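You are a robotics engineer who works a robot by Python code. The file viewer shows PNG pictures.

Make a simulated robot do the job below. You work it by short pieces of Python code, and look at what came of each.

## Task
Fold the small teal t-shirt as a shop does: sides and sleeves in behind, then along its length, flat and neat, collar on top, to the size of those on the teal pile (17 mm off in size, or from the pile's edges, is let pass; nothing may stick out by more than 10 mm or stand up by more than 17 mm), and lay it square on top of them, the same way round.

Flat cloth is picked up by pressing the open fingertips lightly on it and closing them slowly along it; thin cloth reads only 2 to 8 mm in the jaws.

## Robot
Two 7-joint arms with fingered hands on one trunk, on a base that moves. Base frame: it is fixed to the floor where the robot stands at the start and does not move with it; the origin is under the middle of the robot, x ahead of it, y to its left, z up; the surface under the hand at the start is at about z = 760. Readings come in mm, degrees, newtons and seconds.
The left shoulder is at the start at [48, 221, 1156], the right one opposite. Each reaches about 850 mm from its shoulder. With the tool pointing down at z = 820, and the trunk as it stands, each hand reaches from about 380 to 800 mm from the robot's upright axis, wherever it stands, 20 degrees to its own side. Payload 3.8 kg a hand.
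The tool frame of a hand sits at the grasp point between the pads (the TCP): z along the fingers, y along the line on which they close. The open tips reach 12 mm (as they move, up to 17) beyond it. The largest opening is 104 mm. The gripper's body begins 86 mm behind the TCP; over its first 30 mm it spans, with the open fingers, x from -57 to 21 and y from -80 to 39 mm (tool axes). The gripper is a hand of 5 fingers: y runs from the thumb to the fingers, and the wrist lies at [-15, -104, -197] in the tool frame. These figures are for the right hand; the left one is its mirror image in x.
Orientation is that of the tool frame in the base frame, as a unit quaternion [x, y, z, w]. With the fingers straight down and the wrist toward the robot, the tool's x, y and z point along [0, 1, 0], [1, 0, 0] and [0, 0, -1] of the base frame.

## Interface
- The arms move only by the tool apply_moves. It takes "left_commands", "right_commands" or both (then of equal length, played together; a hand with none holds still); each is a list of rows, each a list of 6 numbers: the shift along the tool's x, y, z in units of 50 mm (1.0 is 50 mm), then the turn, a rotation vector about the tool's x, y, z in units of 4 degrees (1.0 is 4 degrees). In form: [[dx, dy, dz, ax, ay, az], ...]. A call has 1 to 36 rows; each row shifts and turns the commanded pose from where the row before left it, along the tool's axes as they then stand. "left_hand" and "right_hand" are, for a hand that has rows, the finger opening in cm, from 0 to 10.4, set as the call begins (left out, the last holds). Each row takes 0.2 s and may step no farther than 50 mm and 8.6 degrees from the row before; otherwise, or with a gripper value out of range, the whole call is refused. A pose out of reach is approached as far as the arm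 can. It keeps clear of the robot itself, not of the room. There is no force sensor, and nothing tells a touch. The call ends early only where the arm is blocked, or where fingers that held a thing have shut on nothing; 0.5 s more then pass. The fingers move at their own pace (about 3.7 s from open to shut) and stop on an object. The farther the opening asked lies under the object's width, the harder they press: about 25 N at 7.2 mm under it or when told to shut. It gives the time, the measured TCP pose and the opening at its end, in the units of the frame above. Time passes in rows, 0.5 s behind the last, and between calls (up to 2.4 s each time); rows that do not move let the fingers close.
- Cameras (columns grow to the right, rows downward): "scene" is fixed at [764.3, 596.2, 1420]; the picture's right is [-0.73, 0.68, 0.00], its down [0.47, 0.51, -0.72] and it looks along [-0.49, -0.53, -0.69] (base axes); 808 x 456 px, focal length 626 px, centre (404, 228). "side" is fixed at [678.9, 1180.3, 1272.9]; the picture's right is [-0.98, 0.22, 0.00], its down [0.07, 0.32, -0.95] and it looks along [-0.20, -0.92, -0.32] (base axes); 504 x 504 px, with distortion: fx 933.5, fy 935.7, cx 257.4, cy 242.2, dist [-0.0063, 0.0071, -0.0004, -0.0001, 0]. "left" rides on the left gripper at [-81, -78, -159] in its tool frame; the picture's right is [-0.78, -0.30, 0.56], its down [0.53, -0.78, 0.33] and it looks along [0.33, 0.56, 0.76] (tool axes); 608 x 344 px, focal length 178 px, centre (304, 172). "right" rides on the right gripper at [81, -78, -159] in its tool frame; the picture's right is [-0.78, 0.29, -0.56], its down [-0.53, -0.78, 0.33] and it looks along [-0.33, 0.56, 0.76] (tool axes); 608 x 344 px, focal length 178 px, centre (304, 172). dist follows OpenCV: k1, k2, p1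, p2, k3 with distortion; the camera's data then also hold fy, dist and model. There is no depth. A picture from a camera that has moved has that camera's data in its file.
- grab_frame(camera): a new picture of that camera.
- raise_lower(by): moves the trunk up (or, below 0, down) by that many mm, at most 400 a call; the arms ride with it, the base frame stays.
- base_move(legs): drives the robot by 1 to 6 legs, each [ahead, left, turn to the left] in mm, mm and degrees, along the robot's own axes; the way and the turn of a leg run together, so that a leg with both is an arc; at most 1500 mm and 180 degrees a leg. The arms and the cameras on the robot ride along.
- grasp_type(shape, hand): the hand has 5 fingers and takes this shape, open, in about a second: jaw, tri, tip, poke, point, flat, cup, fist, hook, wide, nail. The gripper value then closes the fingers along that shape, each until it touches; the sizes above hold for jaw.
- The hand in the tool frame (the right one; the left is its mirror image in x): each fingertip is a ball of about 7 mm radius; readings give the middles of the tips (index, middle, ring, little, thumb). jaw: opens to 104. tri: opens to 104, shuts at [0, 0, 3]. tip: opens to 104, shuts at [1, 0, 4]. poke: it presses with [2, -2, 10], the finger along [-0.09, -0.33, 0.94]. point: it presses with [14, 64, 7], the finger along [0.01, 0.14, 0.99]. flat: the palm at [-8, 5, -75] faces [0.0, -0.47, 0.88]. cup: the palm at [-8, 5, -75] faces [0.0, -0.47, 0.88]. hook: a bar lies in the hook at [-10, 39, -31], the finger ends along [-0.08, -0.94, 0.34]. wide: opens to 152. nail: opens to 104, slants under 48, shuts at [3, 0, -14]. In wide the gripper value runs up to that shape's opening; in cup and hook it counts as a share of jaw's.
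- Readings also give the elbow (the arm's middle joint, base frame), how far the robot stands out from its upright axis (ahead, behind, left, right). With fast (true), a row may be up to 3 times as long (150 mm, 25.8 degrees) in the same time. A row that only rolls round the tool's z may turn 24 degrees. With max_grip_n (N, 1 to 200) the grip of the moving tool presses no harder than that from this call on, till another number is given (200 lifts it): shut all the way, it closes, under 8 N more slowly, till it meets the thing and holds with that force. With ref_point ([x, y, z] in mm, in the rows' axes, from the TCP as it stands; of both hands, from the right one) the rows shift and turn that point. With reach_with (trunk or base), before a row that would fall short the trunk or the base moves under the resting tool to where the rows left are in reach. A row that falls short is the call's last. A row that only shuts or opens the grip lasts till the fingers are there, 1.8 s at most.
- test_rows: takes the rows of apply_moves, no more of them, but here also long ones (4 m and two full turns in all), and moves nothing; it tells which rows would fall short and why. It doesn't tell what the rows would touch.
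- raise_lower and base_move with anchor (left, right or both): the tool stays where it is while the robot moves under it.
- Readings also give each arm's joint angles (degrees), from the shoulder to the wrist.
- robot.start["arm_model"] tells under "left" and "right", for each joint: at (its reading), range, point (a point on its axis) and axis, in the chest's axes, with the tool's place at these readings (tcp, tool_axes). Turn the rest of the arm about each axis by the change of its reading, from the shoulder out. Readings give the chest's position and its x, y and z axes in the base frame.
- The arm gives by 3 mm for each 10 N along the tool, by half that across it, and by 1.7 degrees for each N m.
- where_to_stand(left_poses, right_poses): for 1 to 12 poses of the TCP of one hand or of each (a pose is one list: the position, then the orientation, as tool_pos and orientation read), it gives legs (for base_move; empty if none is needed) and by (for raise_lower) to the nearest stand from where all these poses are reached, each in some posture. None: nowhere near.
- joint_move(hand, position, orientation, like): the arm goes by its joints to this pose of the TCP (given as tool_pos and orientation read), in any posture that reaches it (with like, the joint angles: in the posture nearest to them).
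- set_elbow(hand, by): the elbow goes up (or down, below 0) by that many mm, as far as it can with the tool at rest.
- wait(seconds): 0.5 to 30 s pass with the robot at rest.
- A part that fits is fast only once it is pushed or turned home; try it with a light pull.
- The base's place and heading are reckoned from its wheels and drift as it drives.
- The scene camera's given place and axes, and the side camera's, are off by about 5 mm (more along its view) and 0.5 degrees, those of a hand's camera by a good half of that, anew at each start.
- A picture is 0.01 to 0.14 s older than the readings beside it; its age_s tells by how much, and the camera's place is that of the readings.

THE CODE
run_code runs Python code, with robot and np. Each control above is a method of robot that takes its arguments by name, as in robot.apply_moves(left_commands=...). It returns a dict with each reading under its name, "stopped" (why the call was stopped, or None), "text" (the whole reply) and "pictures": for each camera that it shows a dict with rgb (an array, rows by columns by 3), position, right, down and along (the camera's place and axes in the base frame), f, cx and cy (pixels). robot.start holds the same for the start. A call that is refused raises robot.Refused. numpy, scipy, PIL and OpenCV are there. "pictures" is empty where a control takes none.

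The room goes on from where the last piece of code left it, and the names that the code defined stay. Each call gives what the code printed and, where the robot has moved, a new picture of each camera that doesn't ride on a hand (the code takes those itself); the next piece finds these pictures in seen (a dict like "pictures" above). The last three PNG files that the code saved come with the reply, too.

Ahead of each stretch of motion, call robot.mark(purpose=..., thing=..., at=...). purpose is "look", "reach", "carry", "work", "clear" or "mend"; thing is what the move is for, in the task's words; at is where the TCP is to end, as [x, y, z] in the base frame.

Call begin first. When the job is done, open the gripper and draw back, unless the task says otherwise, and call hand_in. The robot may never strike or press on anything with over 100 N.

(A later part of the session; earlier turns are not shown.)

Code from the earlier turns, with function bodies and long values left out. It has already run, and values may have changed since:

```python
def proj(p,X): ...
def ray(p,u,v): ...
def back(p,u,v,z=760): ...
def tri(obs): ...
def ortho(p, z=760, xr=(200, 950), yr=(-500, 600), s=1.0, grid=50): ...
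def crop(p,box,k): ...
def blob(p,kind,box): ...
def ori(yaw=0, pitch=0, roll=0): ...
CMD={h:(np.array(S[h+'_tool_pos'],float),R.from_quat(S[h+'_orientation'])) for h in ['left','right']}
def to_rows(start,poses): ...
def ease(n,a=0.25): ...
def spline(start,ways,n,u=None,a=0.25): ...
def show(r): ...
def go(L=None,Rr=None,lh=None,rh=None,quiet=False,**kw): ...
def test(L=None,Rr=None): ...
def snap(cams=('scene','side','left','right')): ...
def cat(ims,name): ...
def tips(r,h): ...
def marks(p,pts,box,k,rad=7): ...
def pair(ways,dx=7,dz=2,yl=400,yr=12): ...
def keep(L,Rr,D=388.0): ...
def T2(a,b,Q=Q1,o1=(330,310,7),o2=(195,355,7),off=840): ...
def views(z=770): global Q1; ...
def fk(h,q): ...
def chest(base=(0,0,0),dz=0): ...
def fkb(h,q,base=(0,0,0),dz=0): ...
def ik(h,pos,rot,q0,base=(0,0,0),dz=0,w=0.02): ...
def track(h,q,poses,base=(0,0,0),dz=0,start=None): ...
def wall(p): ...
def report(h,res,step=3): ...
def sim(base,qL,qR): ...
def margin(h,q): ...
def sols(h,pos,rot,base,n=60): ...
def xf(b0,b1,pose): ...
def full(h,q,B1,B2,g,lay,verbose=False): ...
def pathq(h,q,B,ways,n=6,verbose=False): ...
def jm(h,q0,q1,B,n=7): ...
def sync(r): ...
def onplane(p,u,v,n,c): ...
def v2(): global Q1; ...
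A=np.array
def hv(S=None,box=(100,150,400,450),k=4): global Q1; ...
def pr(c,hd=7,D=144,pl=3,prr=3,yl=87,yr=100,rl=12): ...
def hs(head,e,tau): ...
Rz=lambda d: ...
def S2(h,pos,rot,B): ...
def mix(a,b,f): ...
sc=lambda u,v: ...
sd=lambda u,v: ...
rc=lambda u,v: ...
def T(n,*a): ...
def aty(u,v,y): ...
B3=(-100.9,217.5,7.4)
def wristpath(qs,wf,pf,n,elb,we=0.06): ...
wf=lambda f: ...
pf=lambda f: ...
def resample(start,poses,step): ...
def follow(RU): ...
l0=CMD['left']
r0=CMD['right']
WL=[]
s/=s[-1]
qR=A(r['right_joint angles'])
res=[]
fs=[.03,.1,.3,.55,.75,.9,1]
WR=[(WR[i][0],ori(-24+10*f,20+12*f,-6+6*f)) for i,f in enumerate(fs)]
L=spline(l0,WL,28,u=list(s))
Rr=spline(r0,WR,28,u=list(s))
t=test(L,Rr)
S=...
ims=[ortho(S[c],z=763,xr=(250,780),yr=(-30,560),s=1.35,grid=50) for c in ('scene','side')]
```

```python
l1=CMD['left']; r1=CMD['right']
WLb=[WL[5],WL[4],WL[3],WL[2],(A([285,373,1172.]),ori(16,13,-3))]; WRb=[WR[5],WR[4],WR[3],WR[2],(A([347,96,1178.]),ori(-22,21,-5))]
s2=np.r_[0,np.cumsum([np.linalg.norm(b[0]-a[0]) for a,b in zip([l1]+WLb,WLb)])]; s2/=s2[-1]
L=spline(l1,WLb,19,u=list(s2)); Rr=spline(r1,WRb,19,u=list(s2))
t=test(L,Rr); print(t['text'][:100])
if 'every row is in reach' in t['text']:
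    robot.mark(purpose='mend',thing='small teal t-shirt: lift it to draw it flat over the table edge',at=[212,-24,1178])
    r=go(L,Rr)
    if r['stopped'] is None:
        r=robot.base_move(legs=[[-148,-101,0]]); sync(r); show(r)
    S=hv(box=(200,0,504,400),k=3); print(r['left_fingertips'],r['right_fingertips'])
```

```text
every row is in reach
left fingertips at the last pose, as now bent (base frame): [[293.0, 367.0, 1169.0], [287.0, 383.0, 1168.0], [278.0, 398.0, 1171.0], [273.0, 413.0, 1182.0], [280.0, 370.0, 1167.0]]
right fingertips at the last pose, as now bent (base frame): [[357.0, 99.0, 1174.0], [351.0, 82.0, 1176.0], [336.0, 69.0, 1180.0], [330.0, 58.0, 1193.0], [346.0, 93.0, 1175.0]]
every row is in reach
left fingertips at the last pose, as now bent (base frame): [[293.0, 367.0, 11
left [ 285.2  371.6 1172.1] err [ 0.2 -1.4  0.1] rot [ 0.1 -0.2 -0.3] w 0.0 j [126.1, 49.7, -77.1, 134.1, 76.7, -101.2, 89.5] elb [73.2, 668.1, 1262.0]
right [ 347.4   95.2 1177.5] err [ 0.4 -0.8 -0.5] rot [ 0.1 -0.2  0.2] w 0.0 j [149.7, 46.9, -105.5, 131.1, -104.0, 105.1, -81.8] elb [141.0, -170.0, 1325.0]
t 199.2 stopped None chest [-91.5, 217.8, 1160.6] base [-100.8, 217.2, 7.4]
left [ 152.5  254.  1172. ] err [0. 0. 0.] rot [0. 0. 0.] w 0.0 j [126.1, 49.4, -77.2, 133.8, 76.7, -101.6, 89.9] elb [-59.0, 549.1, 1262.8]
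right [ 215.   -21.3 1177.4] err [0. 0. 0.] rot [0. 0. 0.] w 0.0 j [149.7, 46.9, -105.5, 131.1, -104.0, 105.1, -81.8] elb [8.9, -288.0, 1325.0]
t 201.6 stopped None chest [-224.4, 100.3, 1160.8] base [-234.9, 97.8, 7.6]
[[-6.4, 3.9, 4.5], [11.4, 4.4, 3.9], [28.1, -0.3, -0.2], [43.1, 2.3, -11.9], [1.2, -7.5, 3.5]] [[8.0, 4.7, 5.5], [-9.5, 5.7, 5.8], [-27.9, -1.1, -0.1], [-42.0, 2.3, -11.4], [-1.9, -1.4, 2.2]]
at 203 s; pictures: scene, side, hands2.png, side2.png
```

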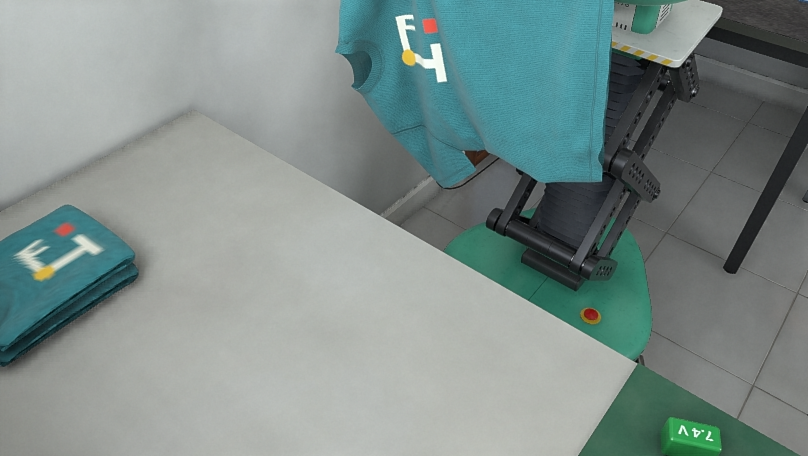

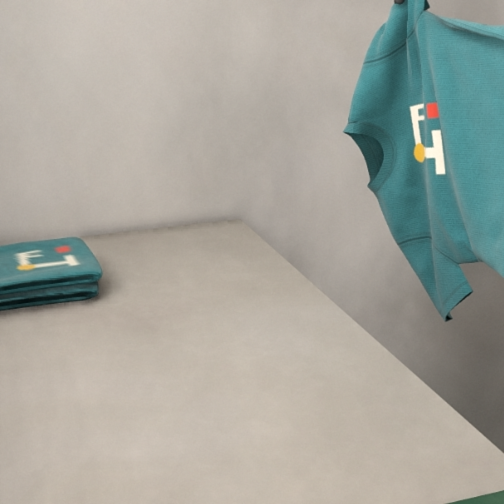

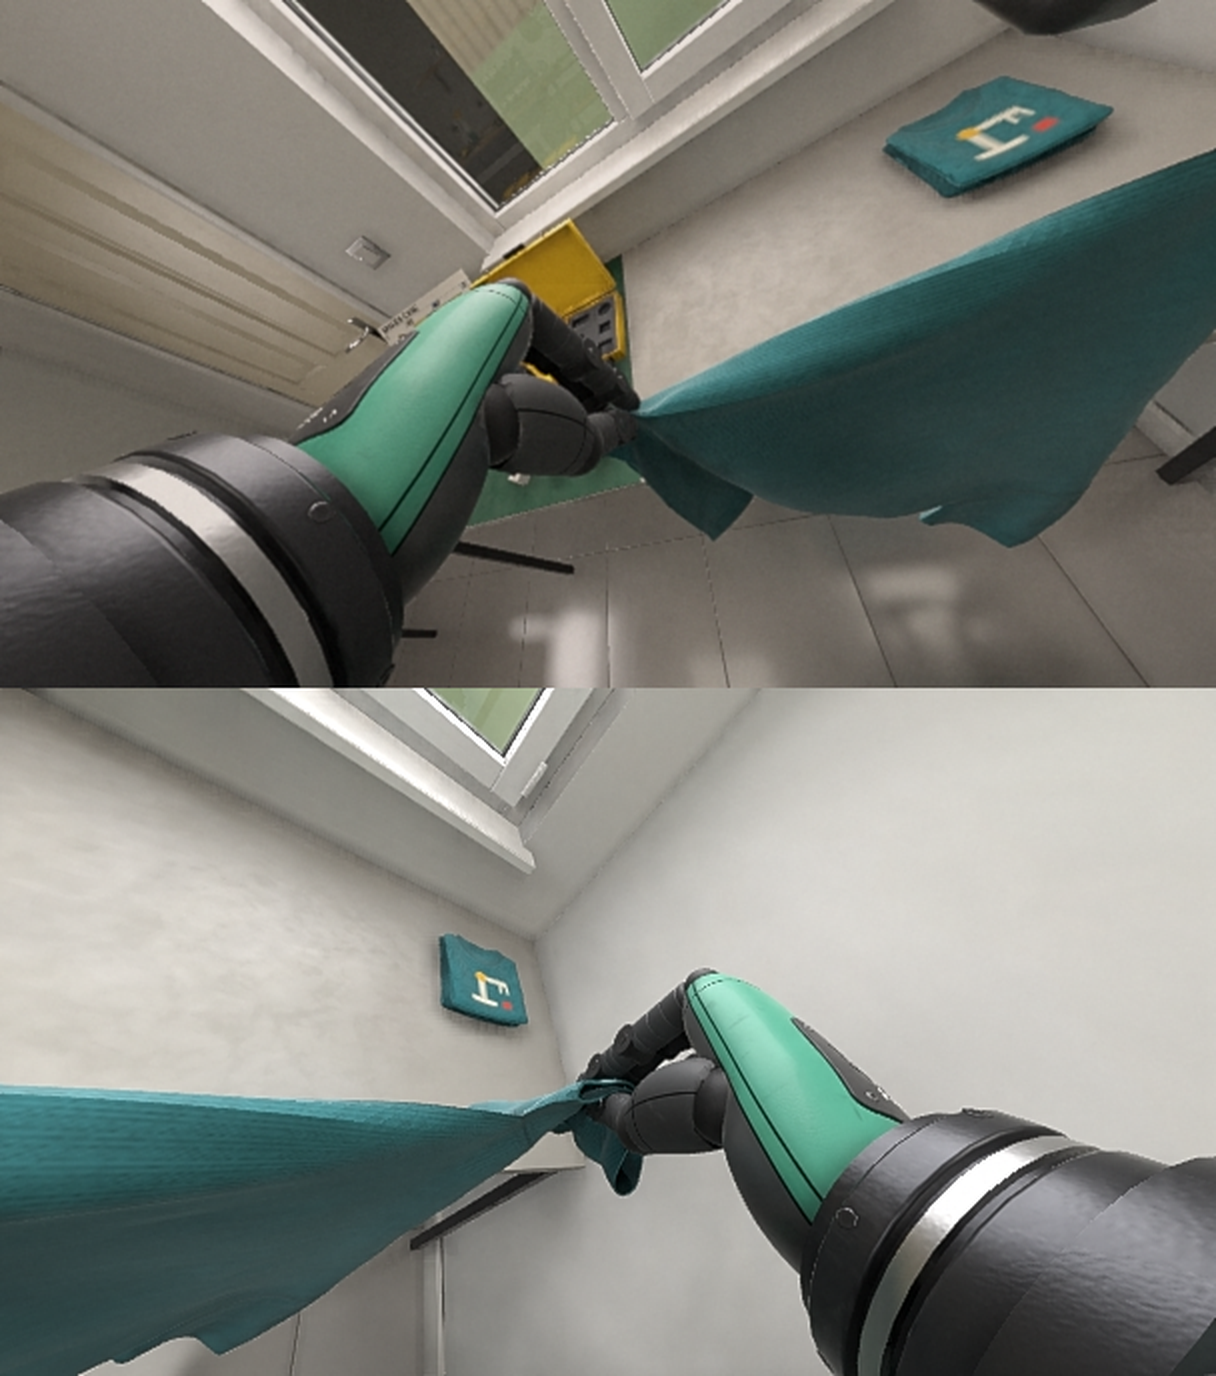

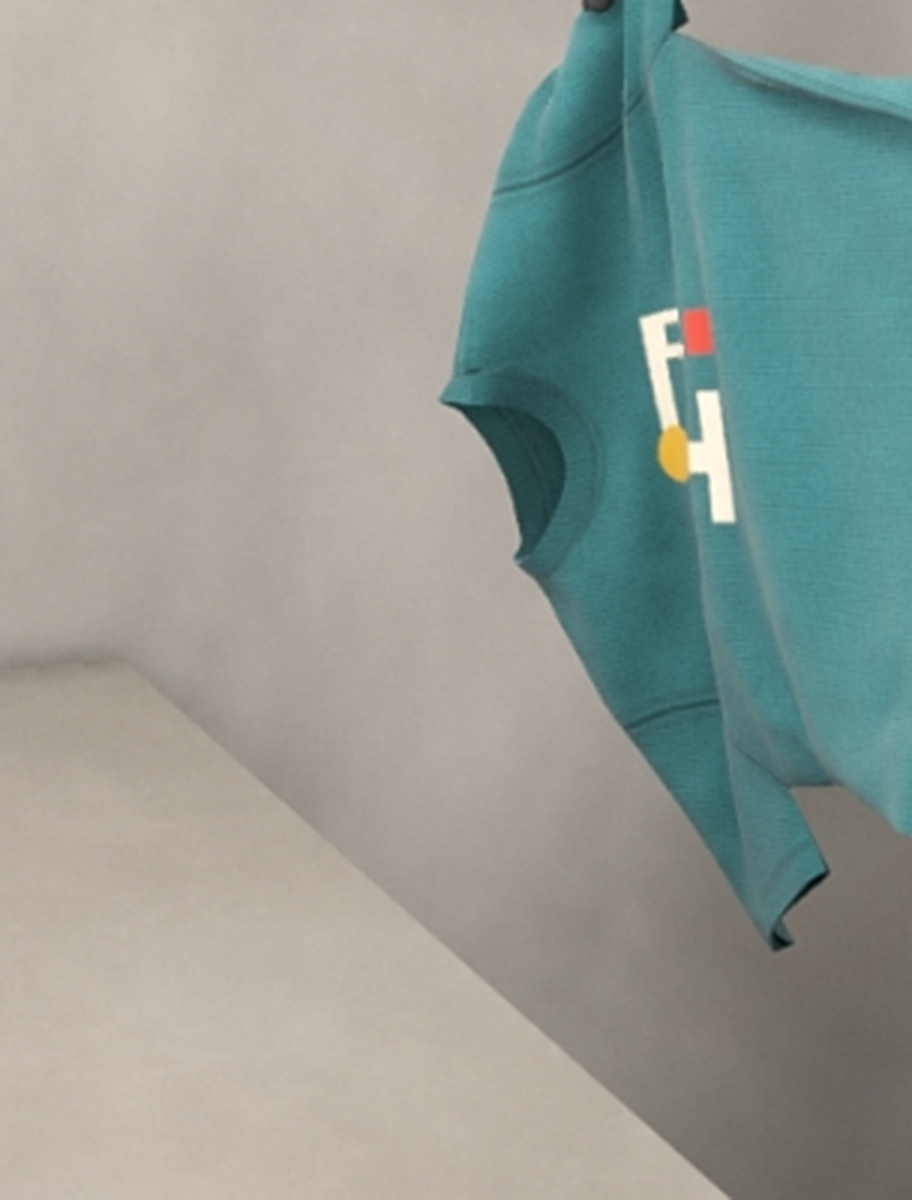

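```python
B4=(-234.9,97.8,7.6)
l0=CMD['left']; r0=CMD['right']
WL=[(A(p,float),ori(*o)) for p,o in [((178,259,1072),(16,5,-3)),((207,265,1005),(15,4,-3)),((285,282,982),(13,12,-3)),((388,304,925),(10,25,-3)),((455,318,868),(8,32,-3)),((486,324,830),(7,34,-3))]]
WR=[(A(p,float),ori(*o)) for p,o in [((238,-17,1060),(-22,14,-4)),((270,-10,990),(-22,13,-4)),((353,8,970),(-21,19,-3)),((462,31,928),(-18,26,-2)),((533,46,888),(-16,31,0)),((566,53,864),(-15,32,0))]]
print([round(np.linalg.norm(a[0]-b[0])) for a,b in zip(WL,WR)])
s2=np.r_[0,np.cumsum([np.linalg.norm(b[0]-a[0]) for a,b in zip([l0]+WL,WL)])]; s2/=s2[-1]
L=spline(l0,WL,27,u=list(s2),a=0.2); Rr=spline(r0,WR,27,u=list(s2),a=0.2)
t=test(L,Rr); print(t['text'][:400])
qL=A(r['left_joint angles']); qR=A(r['right_joint angles'])
print(pathq('right',qR,B4,[r0]+WR,n=4,verbose=True)); print(pathq('left',qL,B4,[l0]+WL,n=4,verbose=True))
```

```text
[283, 283, 283, 283, 284, 285]
every row is in reach
left fingertips at the last pose, as now bent (base frame): [[493.0, 318.0, 828.0], [490.0, 335.0, 828.0], [483.0, 351.0, 828.0], [476.0, 366.0, 839.0], [482.0, 323.0, 823.0]]
right fingertips at the last pose, as now bent (base frame): [[575.0, 58.0, 862.0], [571.0, 40.0, 863.0], [558.0, 25.0, 864.0], [551.0, 12.0, 875.0], [565.0, 50.0, 861.0]]
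every row is in reach
left fingertips at the last pose, as now bent (base frame): [[493.0, 318.0, 828.0], [490.0, 335.0, 828.0], [483.0, 351.0, 828.0], [476.0, 366.0, 839.0], [482.0, 323.0, 823.0]]
right fingertips at the last pose, as now bent (base frame): [[575.0, 58.0, 862.0], [571.0, 40.0, 863.0], [558.0, 25.0, 864.0], [551.0, 12.0, 875.0], [565.0, 50.0, 861.0]]
   [ 137   46 -115  132 -114   97  -72] e0.0 elb [  43 -283 1288] wr [  99   36 1227]
   [ 129   42 -121  127 -123   91  -68] e0.0 elb [  70 -264 1264] wr [ 133   42 1159]
   [ 123   34 -123  112 -132   84  -69] e0.0 elb [  96 -226 1250] wr [ 198   60 1123]
   [ 112   23 -126   86 -142   70  -70] e0.0 elb [ 125 -169 1208] wr [ 287   77 1060]
   [ 101   13 -127   62 -148   59  -68] e0.0 elb [ 135 -118 1156] wr [ 345   84 1003]
   [  93    5 -127   43 -148   50  -71] e0.0 elb [ 130  -80 1117] wr [376  89 976]
(11, 0.0, 162, 1117)
   [115  52 -86 134  68 -93  90] e0.0 elb [ -53  558 1220] wr [  55  249 1258]
   [108  52 -93 131  57 -85  89] e0.0 elb [ -47  560 1192] wr [  87  259 1193]
   [104  49 -98 120  44 -75  86] e0.0 elb [ -34  552 1176] wr [ 140  273 1152]
   [  95   43 -102  102   20  -58   92] e0.0 elb [  -8  529 1138] wr [ 209  295 1059]
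   [  86   34 -103   81    3  -45  102] e0.0 elb [  14  494 1098] wr [261 312 979]
   [  81   27 -102   66   -6  -38  108] e0.0 elb [  26  465 1071] wr [288 320 934]
(9, 0.0, 913, 1070)
at 205 s; pictures: scene, side
```

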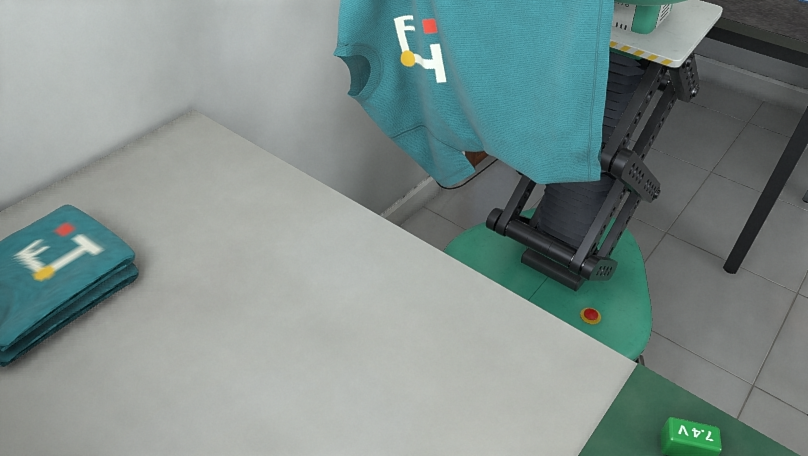

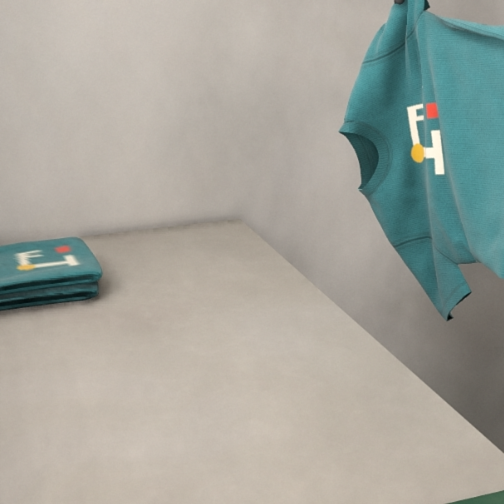

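```python
S=snap()
a=crop(S['scene'],(320,0,520,200),4); b=crop(S['side'],(320,0,504,330),3); cat([a,b],'/tmp/a.png')
for nm,a_,b_ in (('collarR',(340,131),(335,54)),('collarL',(359,188),(348,95)),('dot',(418,153),(407,59)),('tip',(448,320),(445,187)),('shL',(394,245),(391,138)),('red',(432,111),(430,26))):
    T(nm,(S['side'],*a_),(S['scene'],*b_))
```

```text
collarR [293. -44. 997.] [[-1.1, 1.0], [0.9, -1.3]]
collarL [254. -71. 905.] [[-1.8, 1.5], [1.3, -1.9]]
dot [192.  -5. 969.] [[-1.8, 1.8], [1.3, -2.0]]
tip [156.  51. 739.] [[-1.8, 1.3], [1.1, -1.5]]
shL [215. -17. 833.] [[-1.4, 1.1], [1.0, -1.3]]
red [ 195.   42. 1036.] [[-1.5, 1.6], [1.2, -1.9]]
at 205 s; pictures: a.png
```

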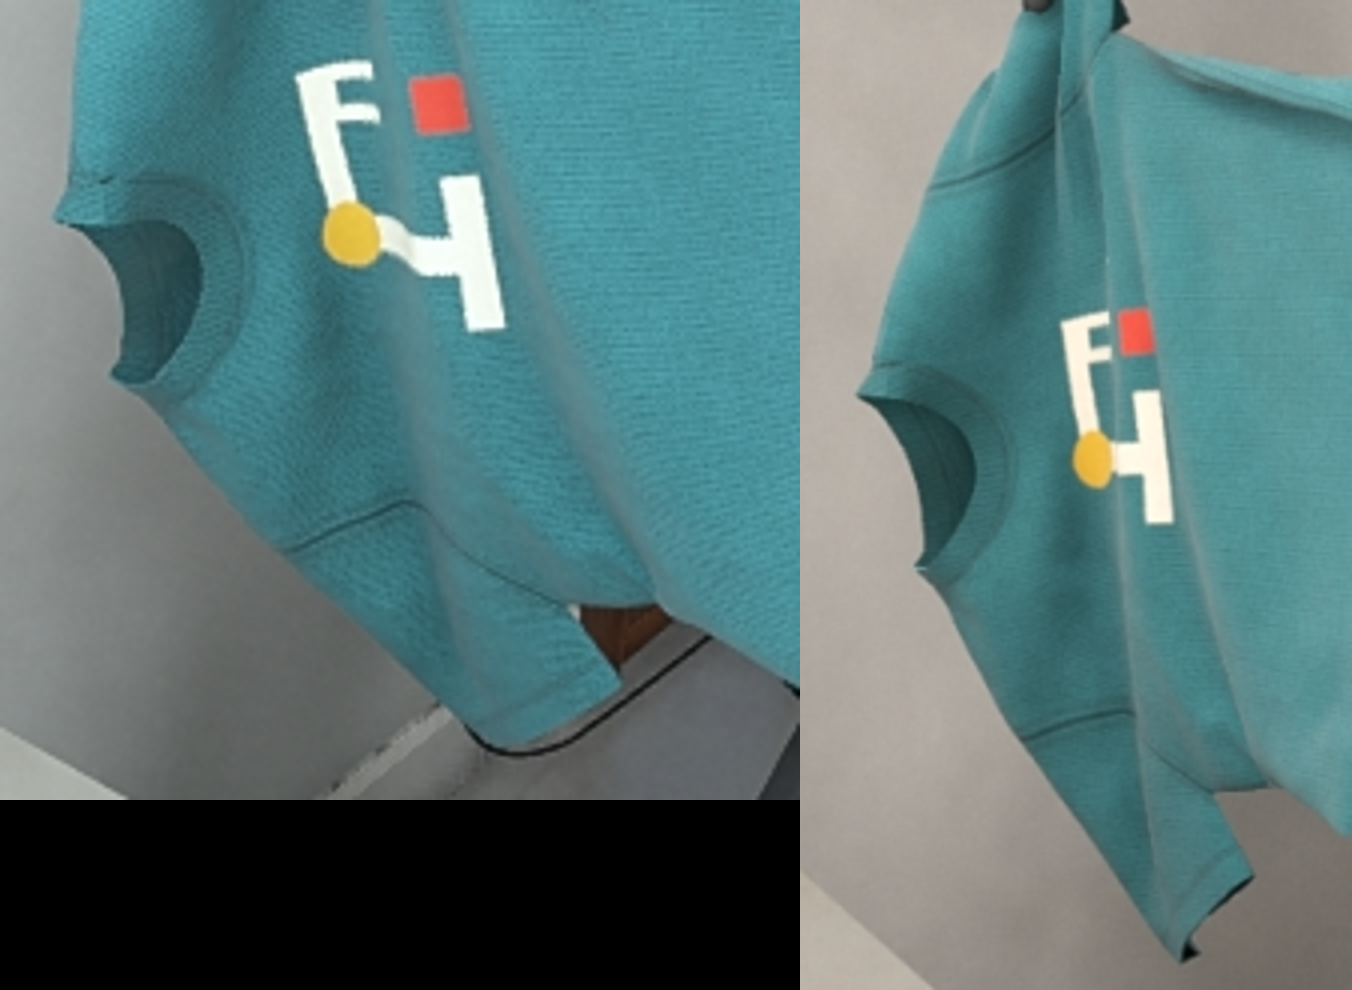

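```python
for i,dz in enumerate((10,10,8,6,2,0)):
    WR[i]=(WR[i][0]-A([0,0,dz*1.0]),WR[i][1])
L=spline(l0,WL,27,u=list(s2),a=0.2); Rr=spline(r0,WR,27,u=list(s2),a=0.2)
t=test(L,Rr); print(t['text'][:40])
if 'every row is in reach' in t['text']:
    robot.mark(purpose='work',thing='small teal t-shirt: draw it flat, face down, over the table edge',at=[566,53,864])
    r=go(L,Rr)
    S=hv(box=(0,200,504,504),k=3); print(r['left_fingertips'],r['right_fingertips'])
    ims=[ortho(S[c],z=763,xr=(200,730),yr=(-130,460),s=1.35,grid=50) for c in ('scene','side')]
    cat(ims,'/tmp/o.png')
```

```text
every row is in reach
left fingertips at the last pose, as now bent (base frame): [[493.0, 318.0, 828.0], [490.0, 335.0, 828.0], [483.0, 351.0, 828.0], [476.0, 366.0, 839.0], [482.0, 323.0, 823.0]]
right fingertips at the last pose, as now bent (base frame): [[575.0, 58.0, 863.0], [571.0, 40.0, 863.0], [558.0, 25.0, 864.0], [551.0, 12.0, 875.0], [565.0, 50.0, 861.0]]
every row is in reach
left fingertips at
left [486.3 324.2 829.5] err [ 0.3  0.2 -0.5] rot [-0.1  0.1  0.1] w 0.0 j [80.4, 28.0, -101.4, 67.6, -6.0, -38.5, 107.5] elb [27.0, 468.9, 1069.1]
right [566.3  51.6 864.5] err [ 0.3 -1.4  0.5] rot [ 0.   0.1 -0. ] w 0.0 j [94.1, 6.2, -127.0, 44.6, -148.7, 50.6, -70.5] elb [132.9, -84.2, 1119.2]
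t 211.8 stopped None chest [-224.2, 100.1, 1160.0] base [-234.7, 98.0, 7.6]
[[-6.4, 3.9, 4.5], [11.4, 4.4, 3.9], [28.1, -0.3, -0.2], [43.1, 2.3, -11.9], [1.2, -7.5, 3.5]] [[8.0, 4.7, 5.5], [-9.5, 5.7, 5.8], [-27.9, -1.1, -0.1], [-42.0, 2.3, -11.4], [-1.9, -1.4, 2.2]]
at 212 s; pictures: scene, side, hands2.png, side2.png, o.png
```

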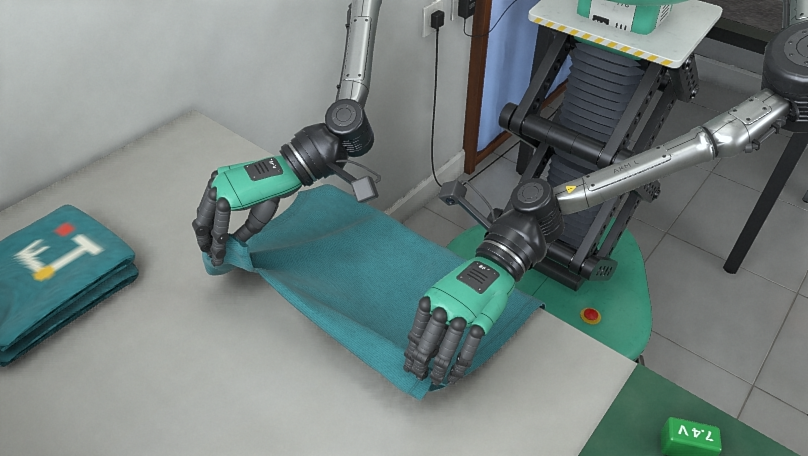

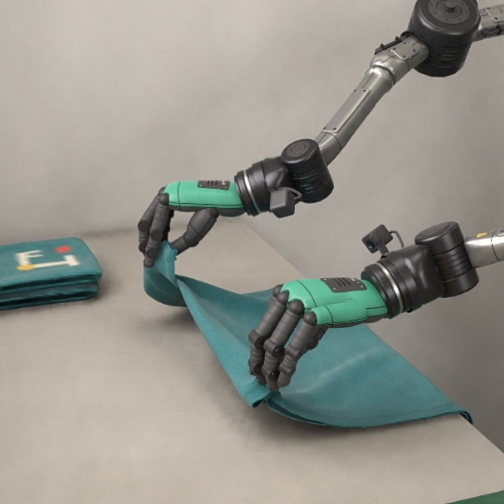

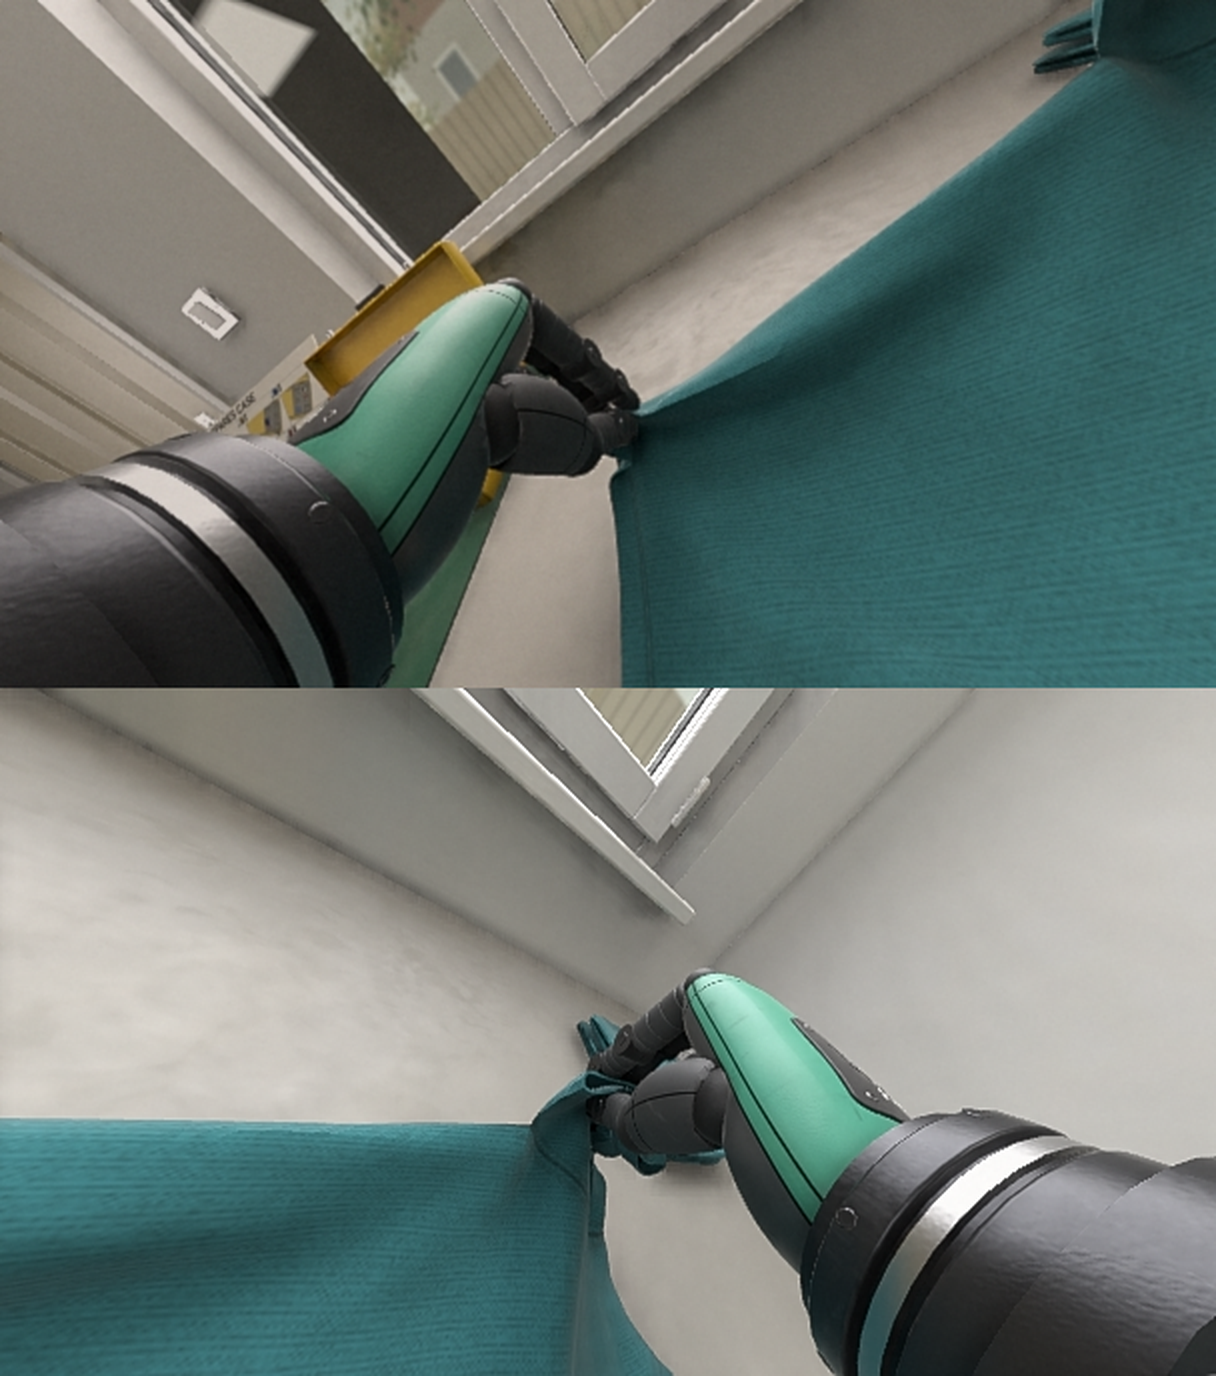

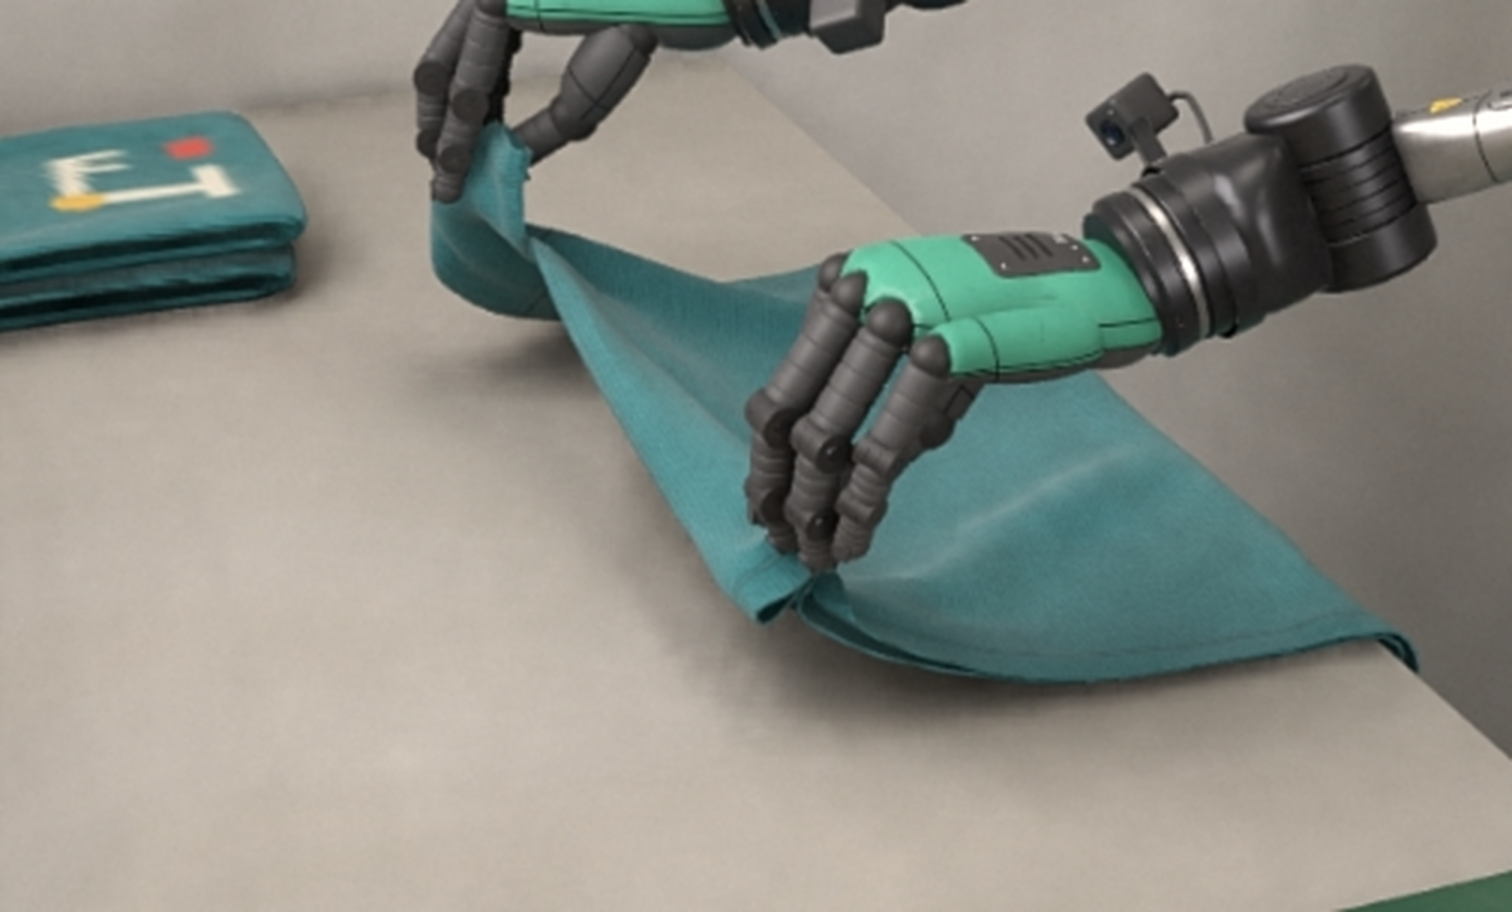

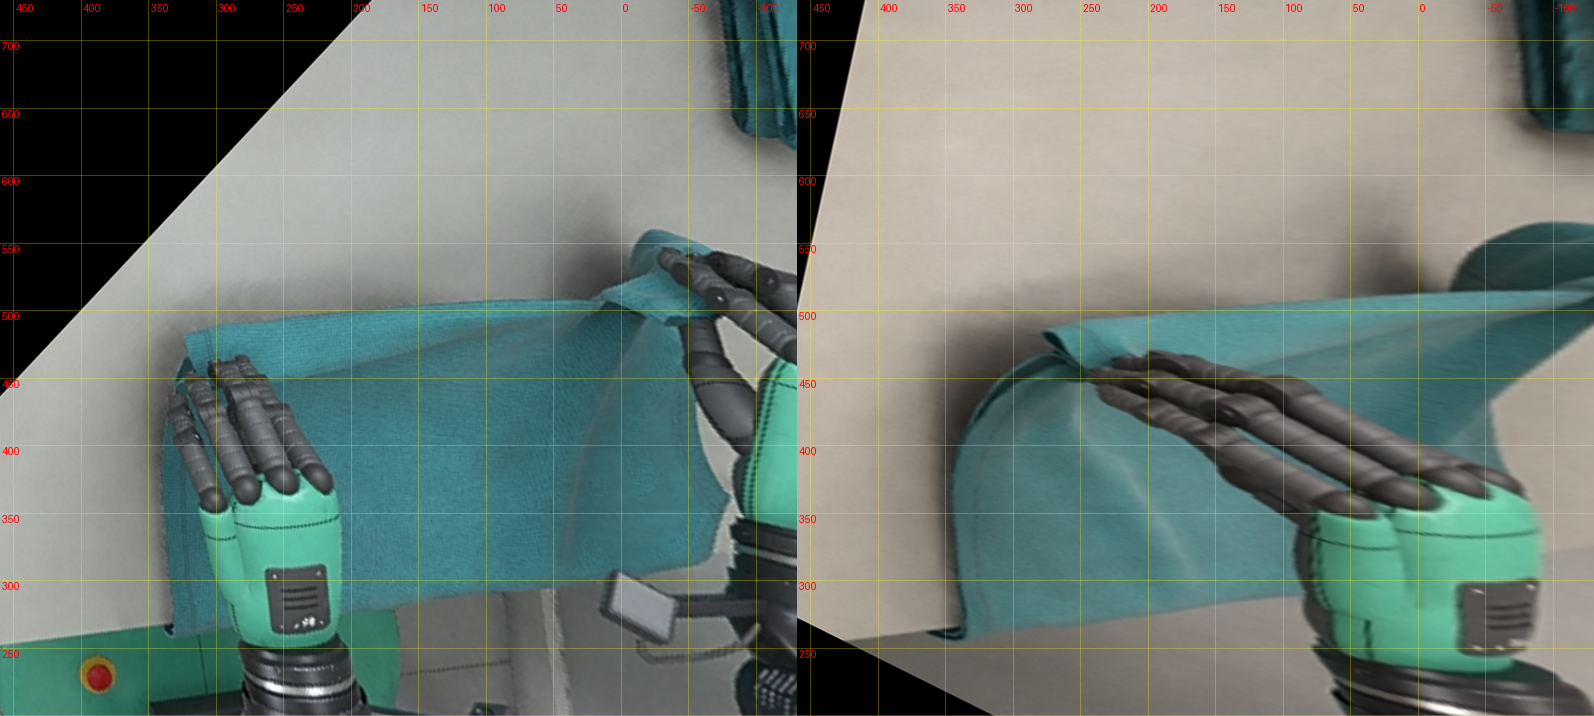

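```python
l0=CMD['left']; r0=CMD['right']
L=spline(l0,[(A([492,326,803.]),ori(7,32,-3))],4); Rr=spline(r0,[(A([566,54,822.]),ori(-13,32,0))],4)
t=test(L,Rr); print(t['text'][:40])
if 'every row is in reach' in t['text']:
    robot.mark(purpose='work',thing='small teal t-shirt: draw it flat onto the table',at=[750,150,822])
    r=go(L,Rr)
    r=robot.base_move(legs=[[180,25,3]]); sync(r); show(r)
    S=hv(box=(0,200,504,504),k=3); print(r['left_fingertips'],r['right_fingertips'])
    ims=[ortho(S[c],z=763,xr=(270,800),yr=(-70,520),s=1.35,grid=50) for c in ('scene','side')]
    cat(ims,'/tmp/o.png')
```

```text
every row is in reach
left fingertips at the last pose, as now bent (base frame): [[499.0, 320.0, 801.0], [496.0, 337.0, 801.0], [489.0, 353.0, 801.0], [482.0, 368.0, 812.0], [488.0, 325.0, 796.0]]
right fingertips at the last pose, as now bent (base frame): [[575.0, 59.0, 821.0], [571.0, 41.0, 821.0], [559.0, 26.0, 822.0], [552.0, 13.0, 833.0], [565.0, 51.0, 819.0]]
every row is in reach
left fingertips at
left [492.5 325.9 802.5] err [ 0.5 -0.1 -0.5] rot [ 0.  -0.3  0.3] w 0.0 j [78.7, 24.2, -102.9, 60.2, -6.6, -35.0, 109.9] elb [32.8, 451.2, 1059.9]
right [566.2  53.1 821.5] err [ 0.2 -0.9 -0.5] rot [-0.   0.2 -0.1] w 0.0 j [87.7, 2.9, -128.4, 35.9, -151.6, 45.1, -68.2] elb [125.0, -69.1, 1087.0]
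t 213.4 stopped None chest [-224.4, 100.3, 1161.0] base [-234.7, 98.0, 7.6]
left [653.6 412.6 801.3] err [0. 0. 0.] rot [0. 0. 0.] w 0.0 j [79.0, 24.4, -103.0, 60.4, -5.9, -34.7, 109.1] elb [187.0, 515.9, 1060.8]
right [740.4 143.5 820.3] err [0. 0. 0.] rot [0. 0. 0.] w 0.0 j [87.8, 3.1, -128.4, 36.2, -151.7, 45.3, -68.2] elb [305.1, 0.0, 1088.0]
t 215.7 stopped None chest [-50.6, 153.5, 1160.6] base [-59.2, 151.5, 10.3]
[[-6.4, 3.9, 4.5], [11.4, 4.4, 3.9], [28.1, -0.3, -0.2], [43.1, 2.3, -11.9], [1.2, -7.5, 3.5]] [[8.0, 4.7, 5.5], [-9.5, 5.7, 5.8], [-27.9, -1.1, -0.1], [-42.0, 2.3, -11.4], [-1.9, -1.4, 2.2]]
at 216 s; pictures: scene, side, hands2.png, side2.png, o.png
```

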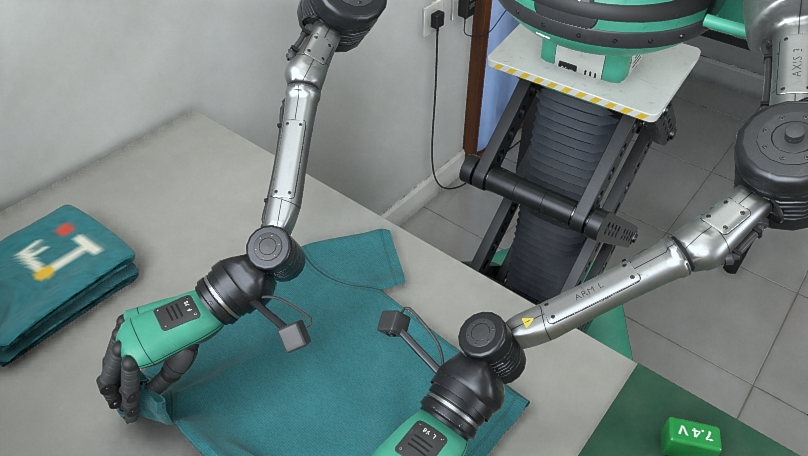

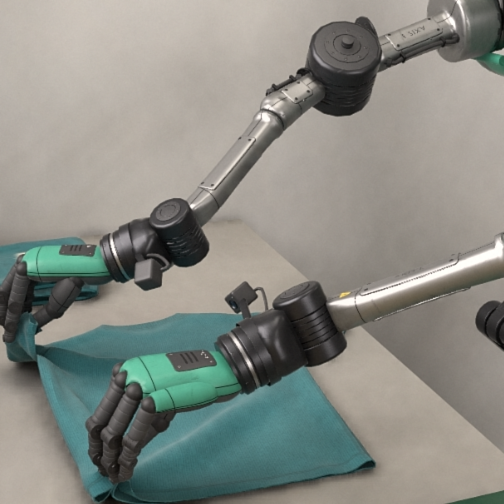

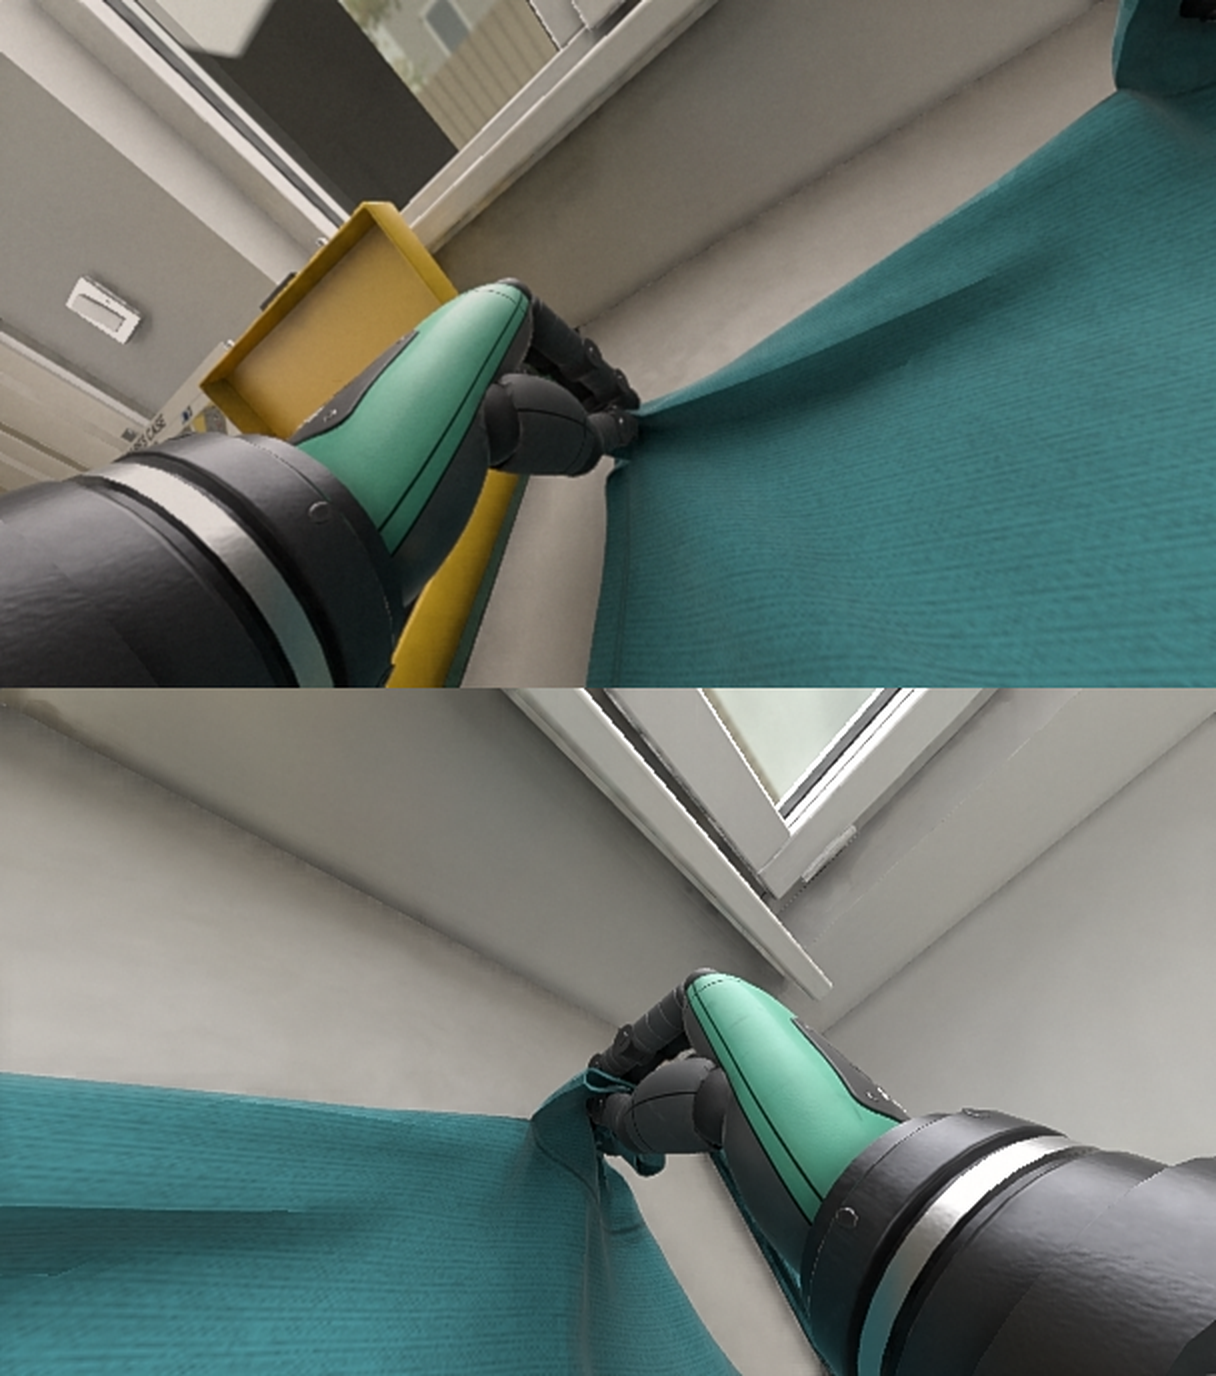

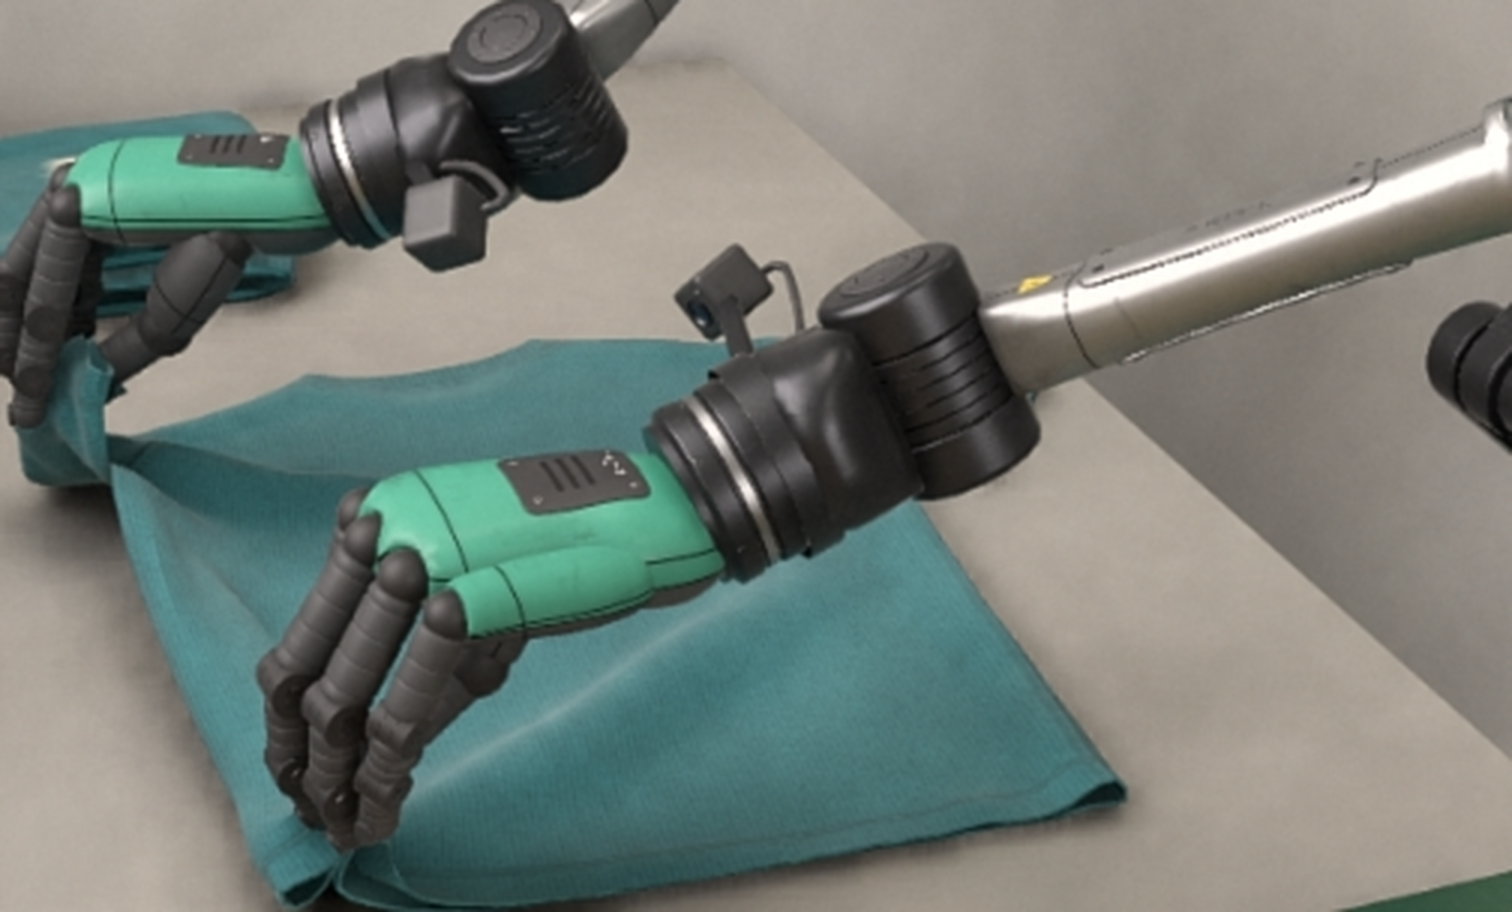

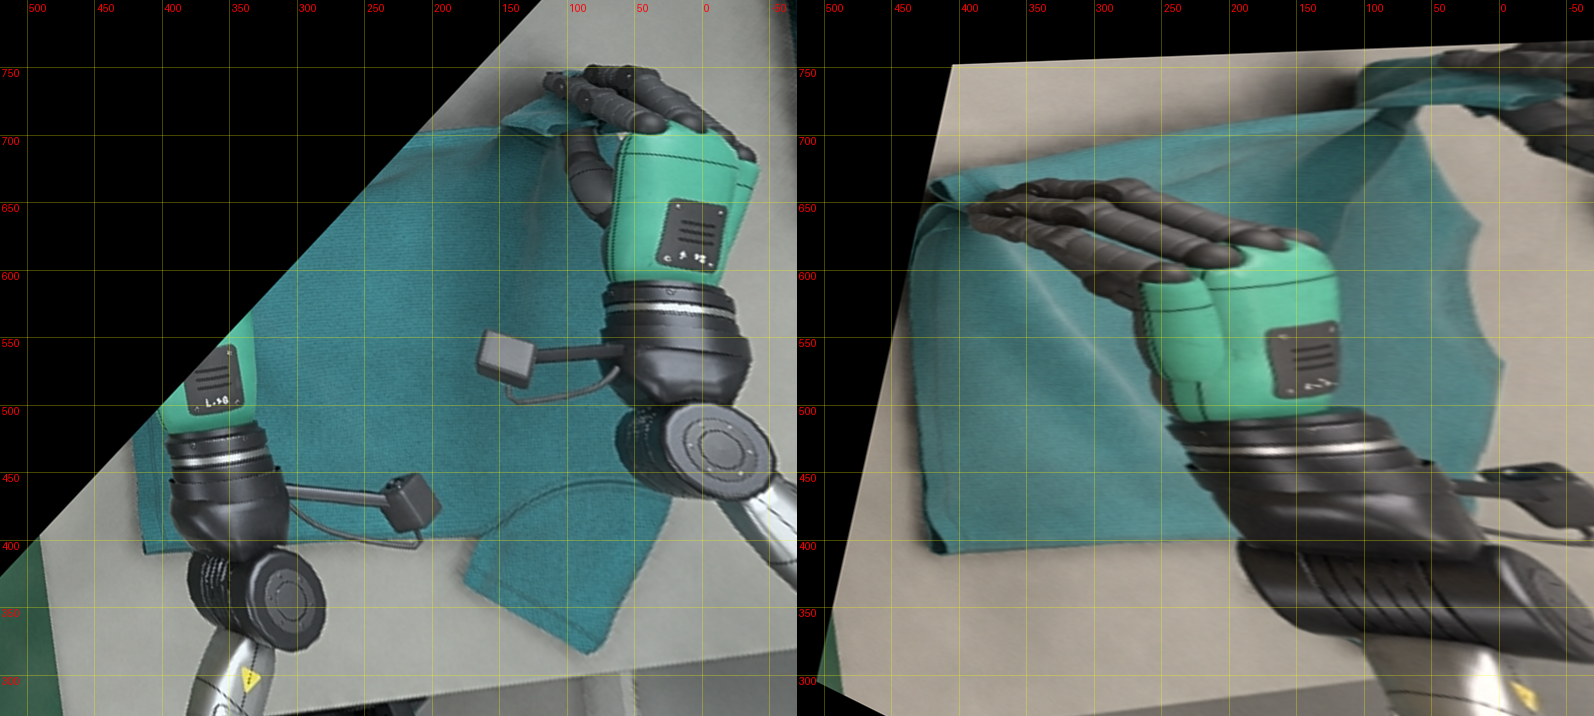

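```python
l0=CMD['left']; r0=CMD['right']
L=spline(l0,[(A([653,421,790.]),l0[1]),(A([653,434,788.]),l0[1])],6); Rr=spline(r0,[(A([737,151,790.]),ori(-8,33,0)),(A([738,167,784.]),ori(-6,34,0))],6)
t=test(L,Rr); print(t['text'][:400])
if 'every row is in reach' in t['text']:
    robot.mark(purpose='work',thing='small teal t-shirt: smooth it flat',at=[738,167,784])
    r=go(L,Rr)
    S=hv(box=(0,200,504,504),k=3); print(r['left_fingertips'],r['right_fingertips'])
    ims=[ortho(S[c],z=763,xr=(270,800),yr=(-70,520),s=1.35,grid=50) for c in ('scene','side')]
    cat(ims,'/tmp/o.png')
```

```text
every row is in reach
left fingertips at the last pose, as now bent (base frame): [[659.0, 428.0, 788.0], [656.0, 445.0, 788.0], [647.0, 460.0, 788.0], [640.0, 475.0, 799.0], [648.0, 433.0, 783.0]]
right fingertips at the last pose, as now bent (base frame): [[744.0, 174.0, 784.0], [743.0, 156.0, 785.0], [733.0, 139.0, 785.0], [727.0, 125.0, 797.0], [736.0, 165.0, 783.0]]
every row is in reach
left fingertips at the last pose, as now bent (base frame): [[659.0, 428.0, 788.0], [656.0, 445.0, 788.0], [647.0, 460.0, 788.0], [640.0, 475.0, 799.0], [648.0, 433.0, 783.0]]
right fingertips at the last pose, as now bent (base frame): [[744.0, 174.0, 784.0], [743.0, 156.0, 785.0], [733.0, 139.0, 785.0], [727.0, 125.0, 797.0], [736.0, 165.0, 783.0]]
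left [652.4 432.8 790. ] err [-0.6 -1.2  2. ] rot [ 0.1 -0.1  0.1] w 0.0 j [77.0, 25.0, -101.7, 57.1, -9.4, -31.3, 111.1] elb [182.0, 518.0, 1052.9]
right [736.1 166.4 785.9] err [-1.9 -0.6  1.9] rot [ 0.1 -0.  -0.2] w 0.0 j [77.8, -5.8, -130.4, 17.2, -156.5, 36.0, -65.3] elb [276.0, 38.9, 1039.9]
t 218.5 stopped None chest [-53.0, 152.4, 1160.6] base [-59.4, 151.3, 10.3]
[[-6.4, 3.9, 4.5], [11.4, 4.4, 3.9], [28.1, -0.3, -0.2], [43.1, 2.3, -11.9], [1.2, -7.5, 3.5]] [[8.0, 4.7, 5.5], [-9.5, 5.7, 5.8], [-27.9, -1.1, -0.1], [-42.0, 2.3, -11.4], [-1.9, -1.4, 2.2]]
at 219 s; pictures: scene, side, hands2.png, side2.png, o.png
```

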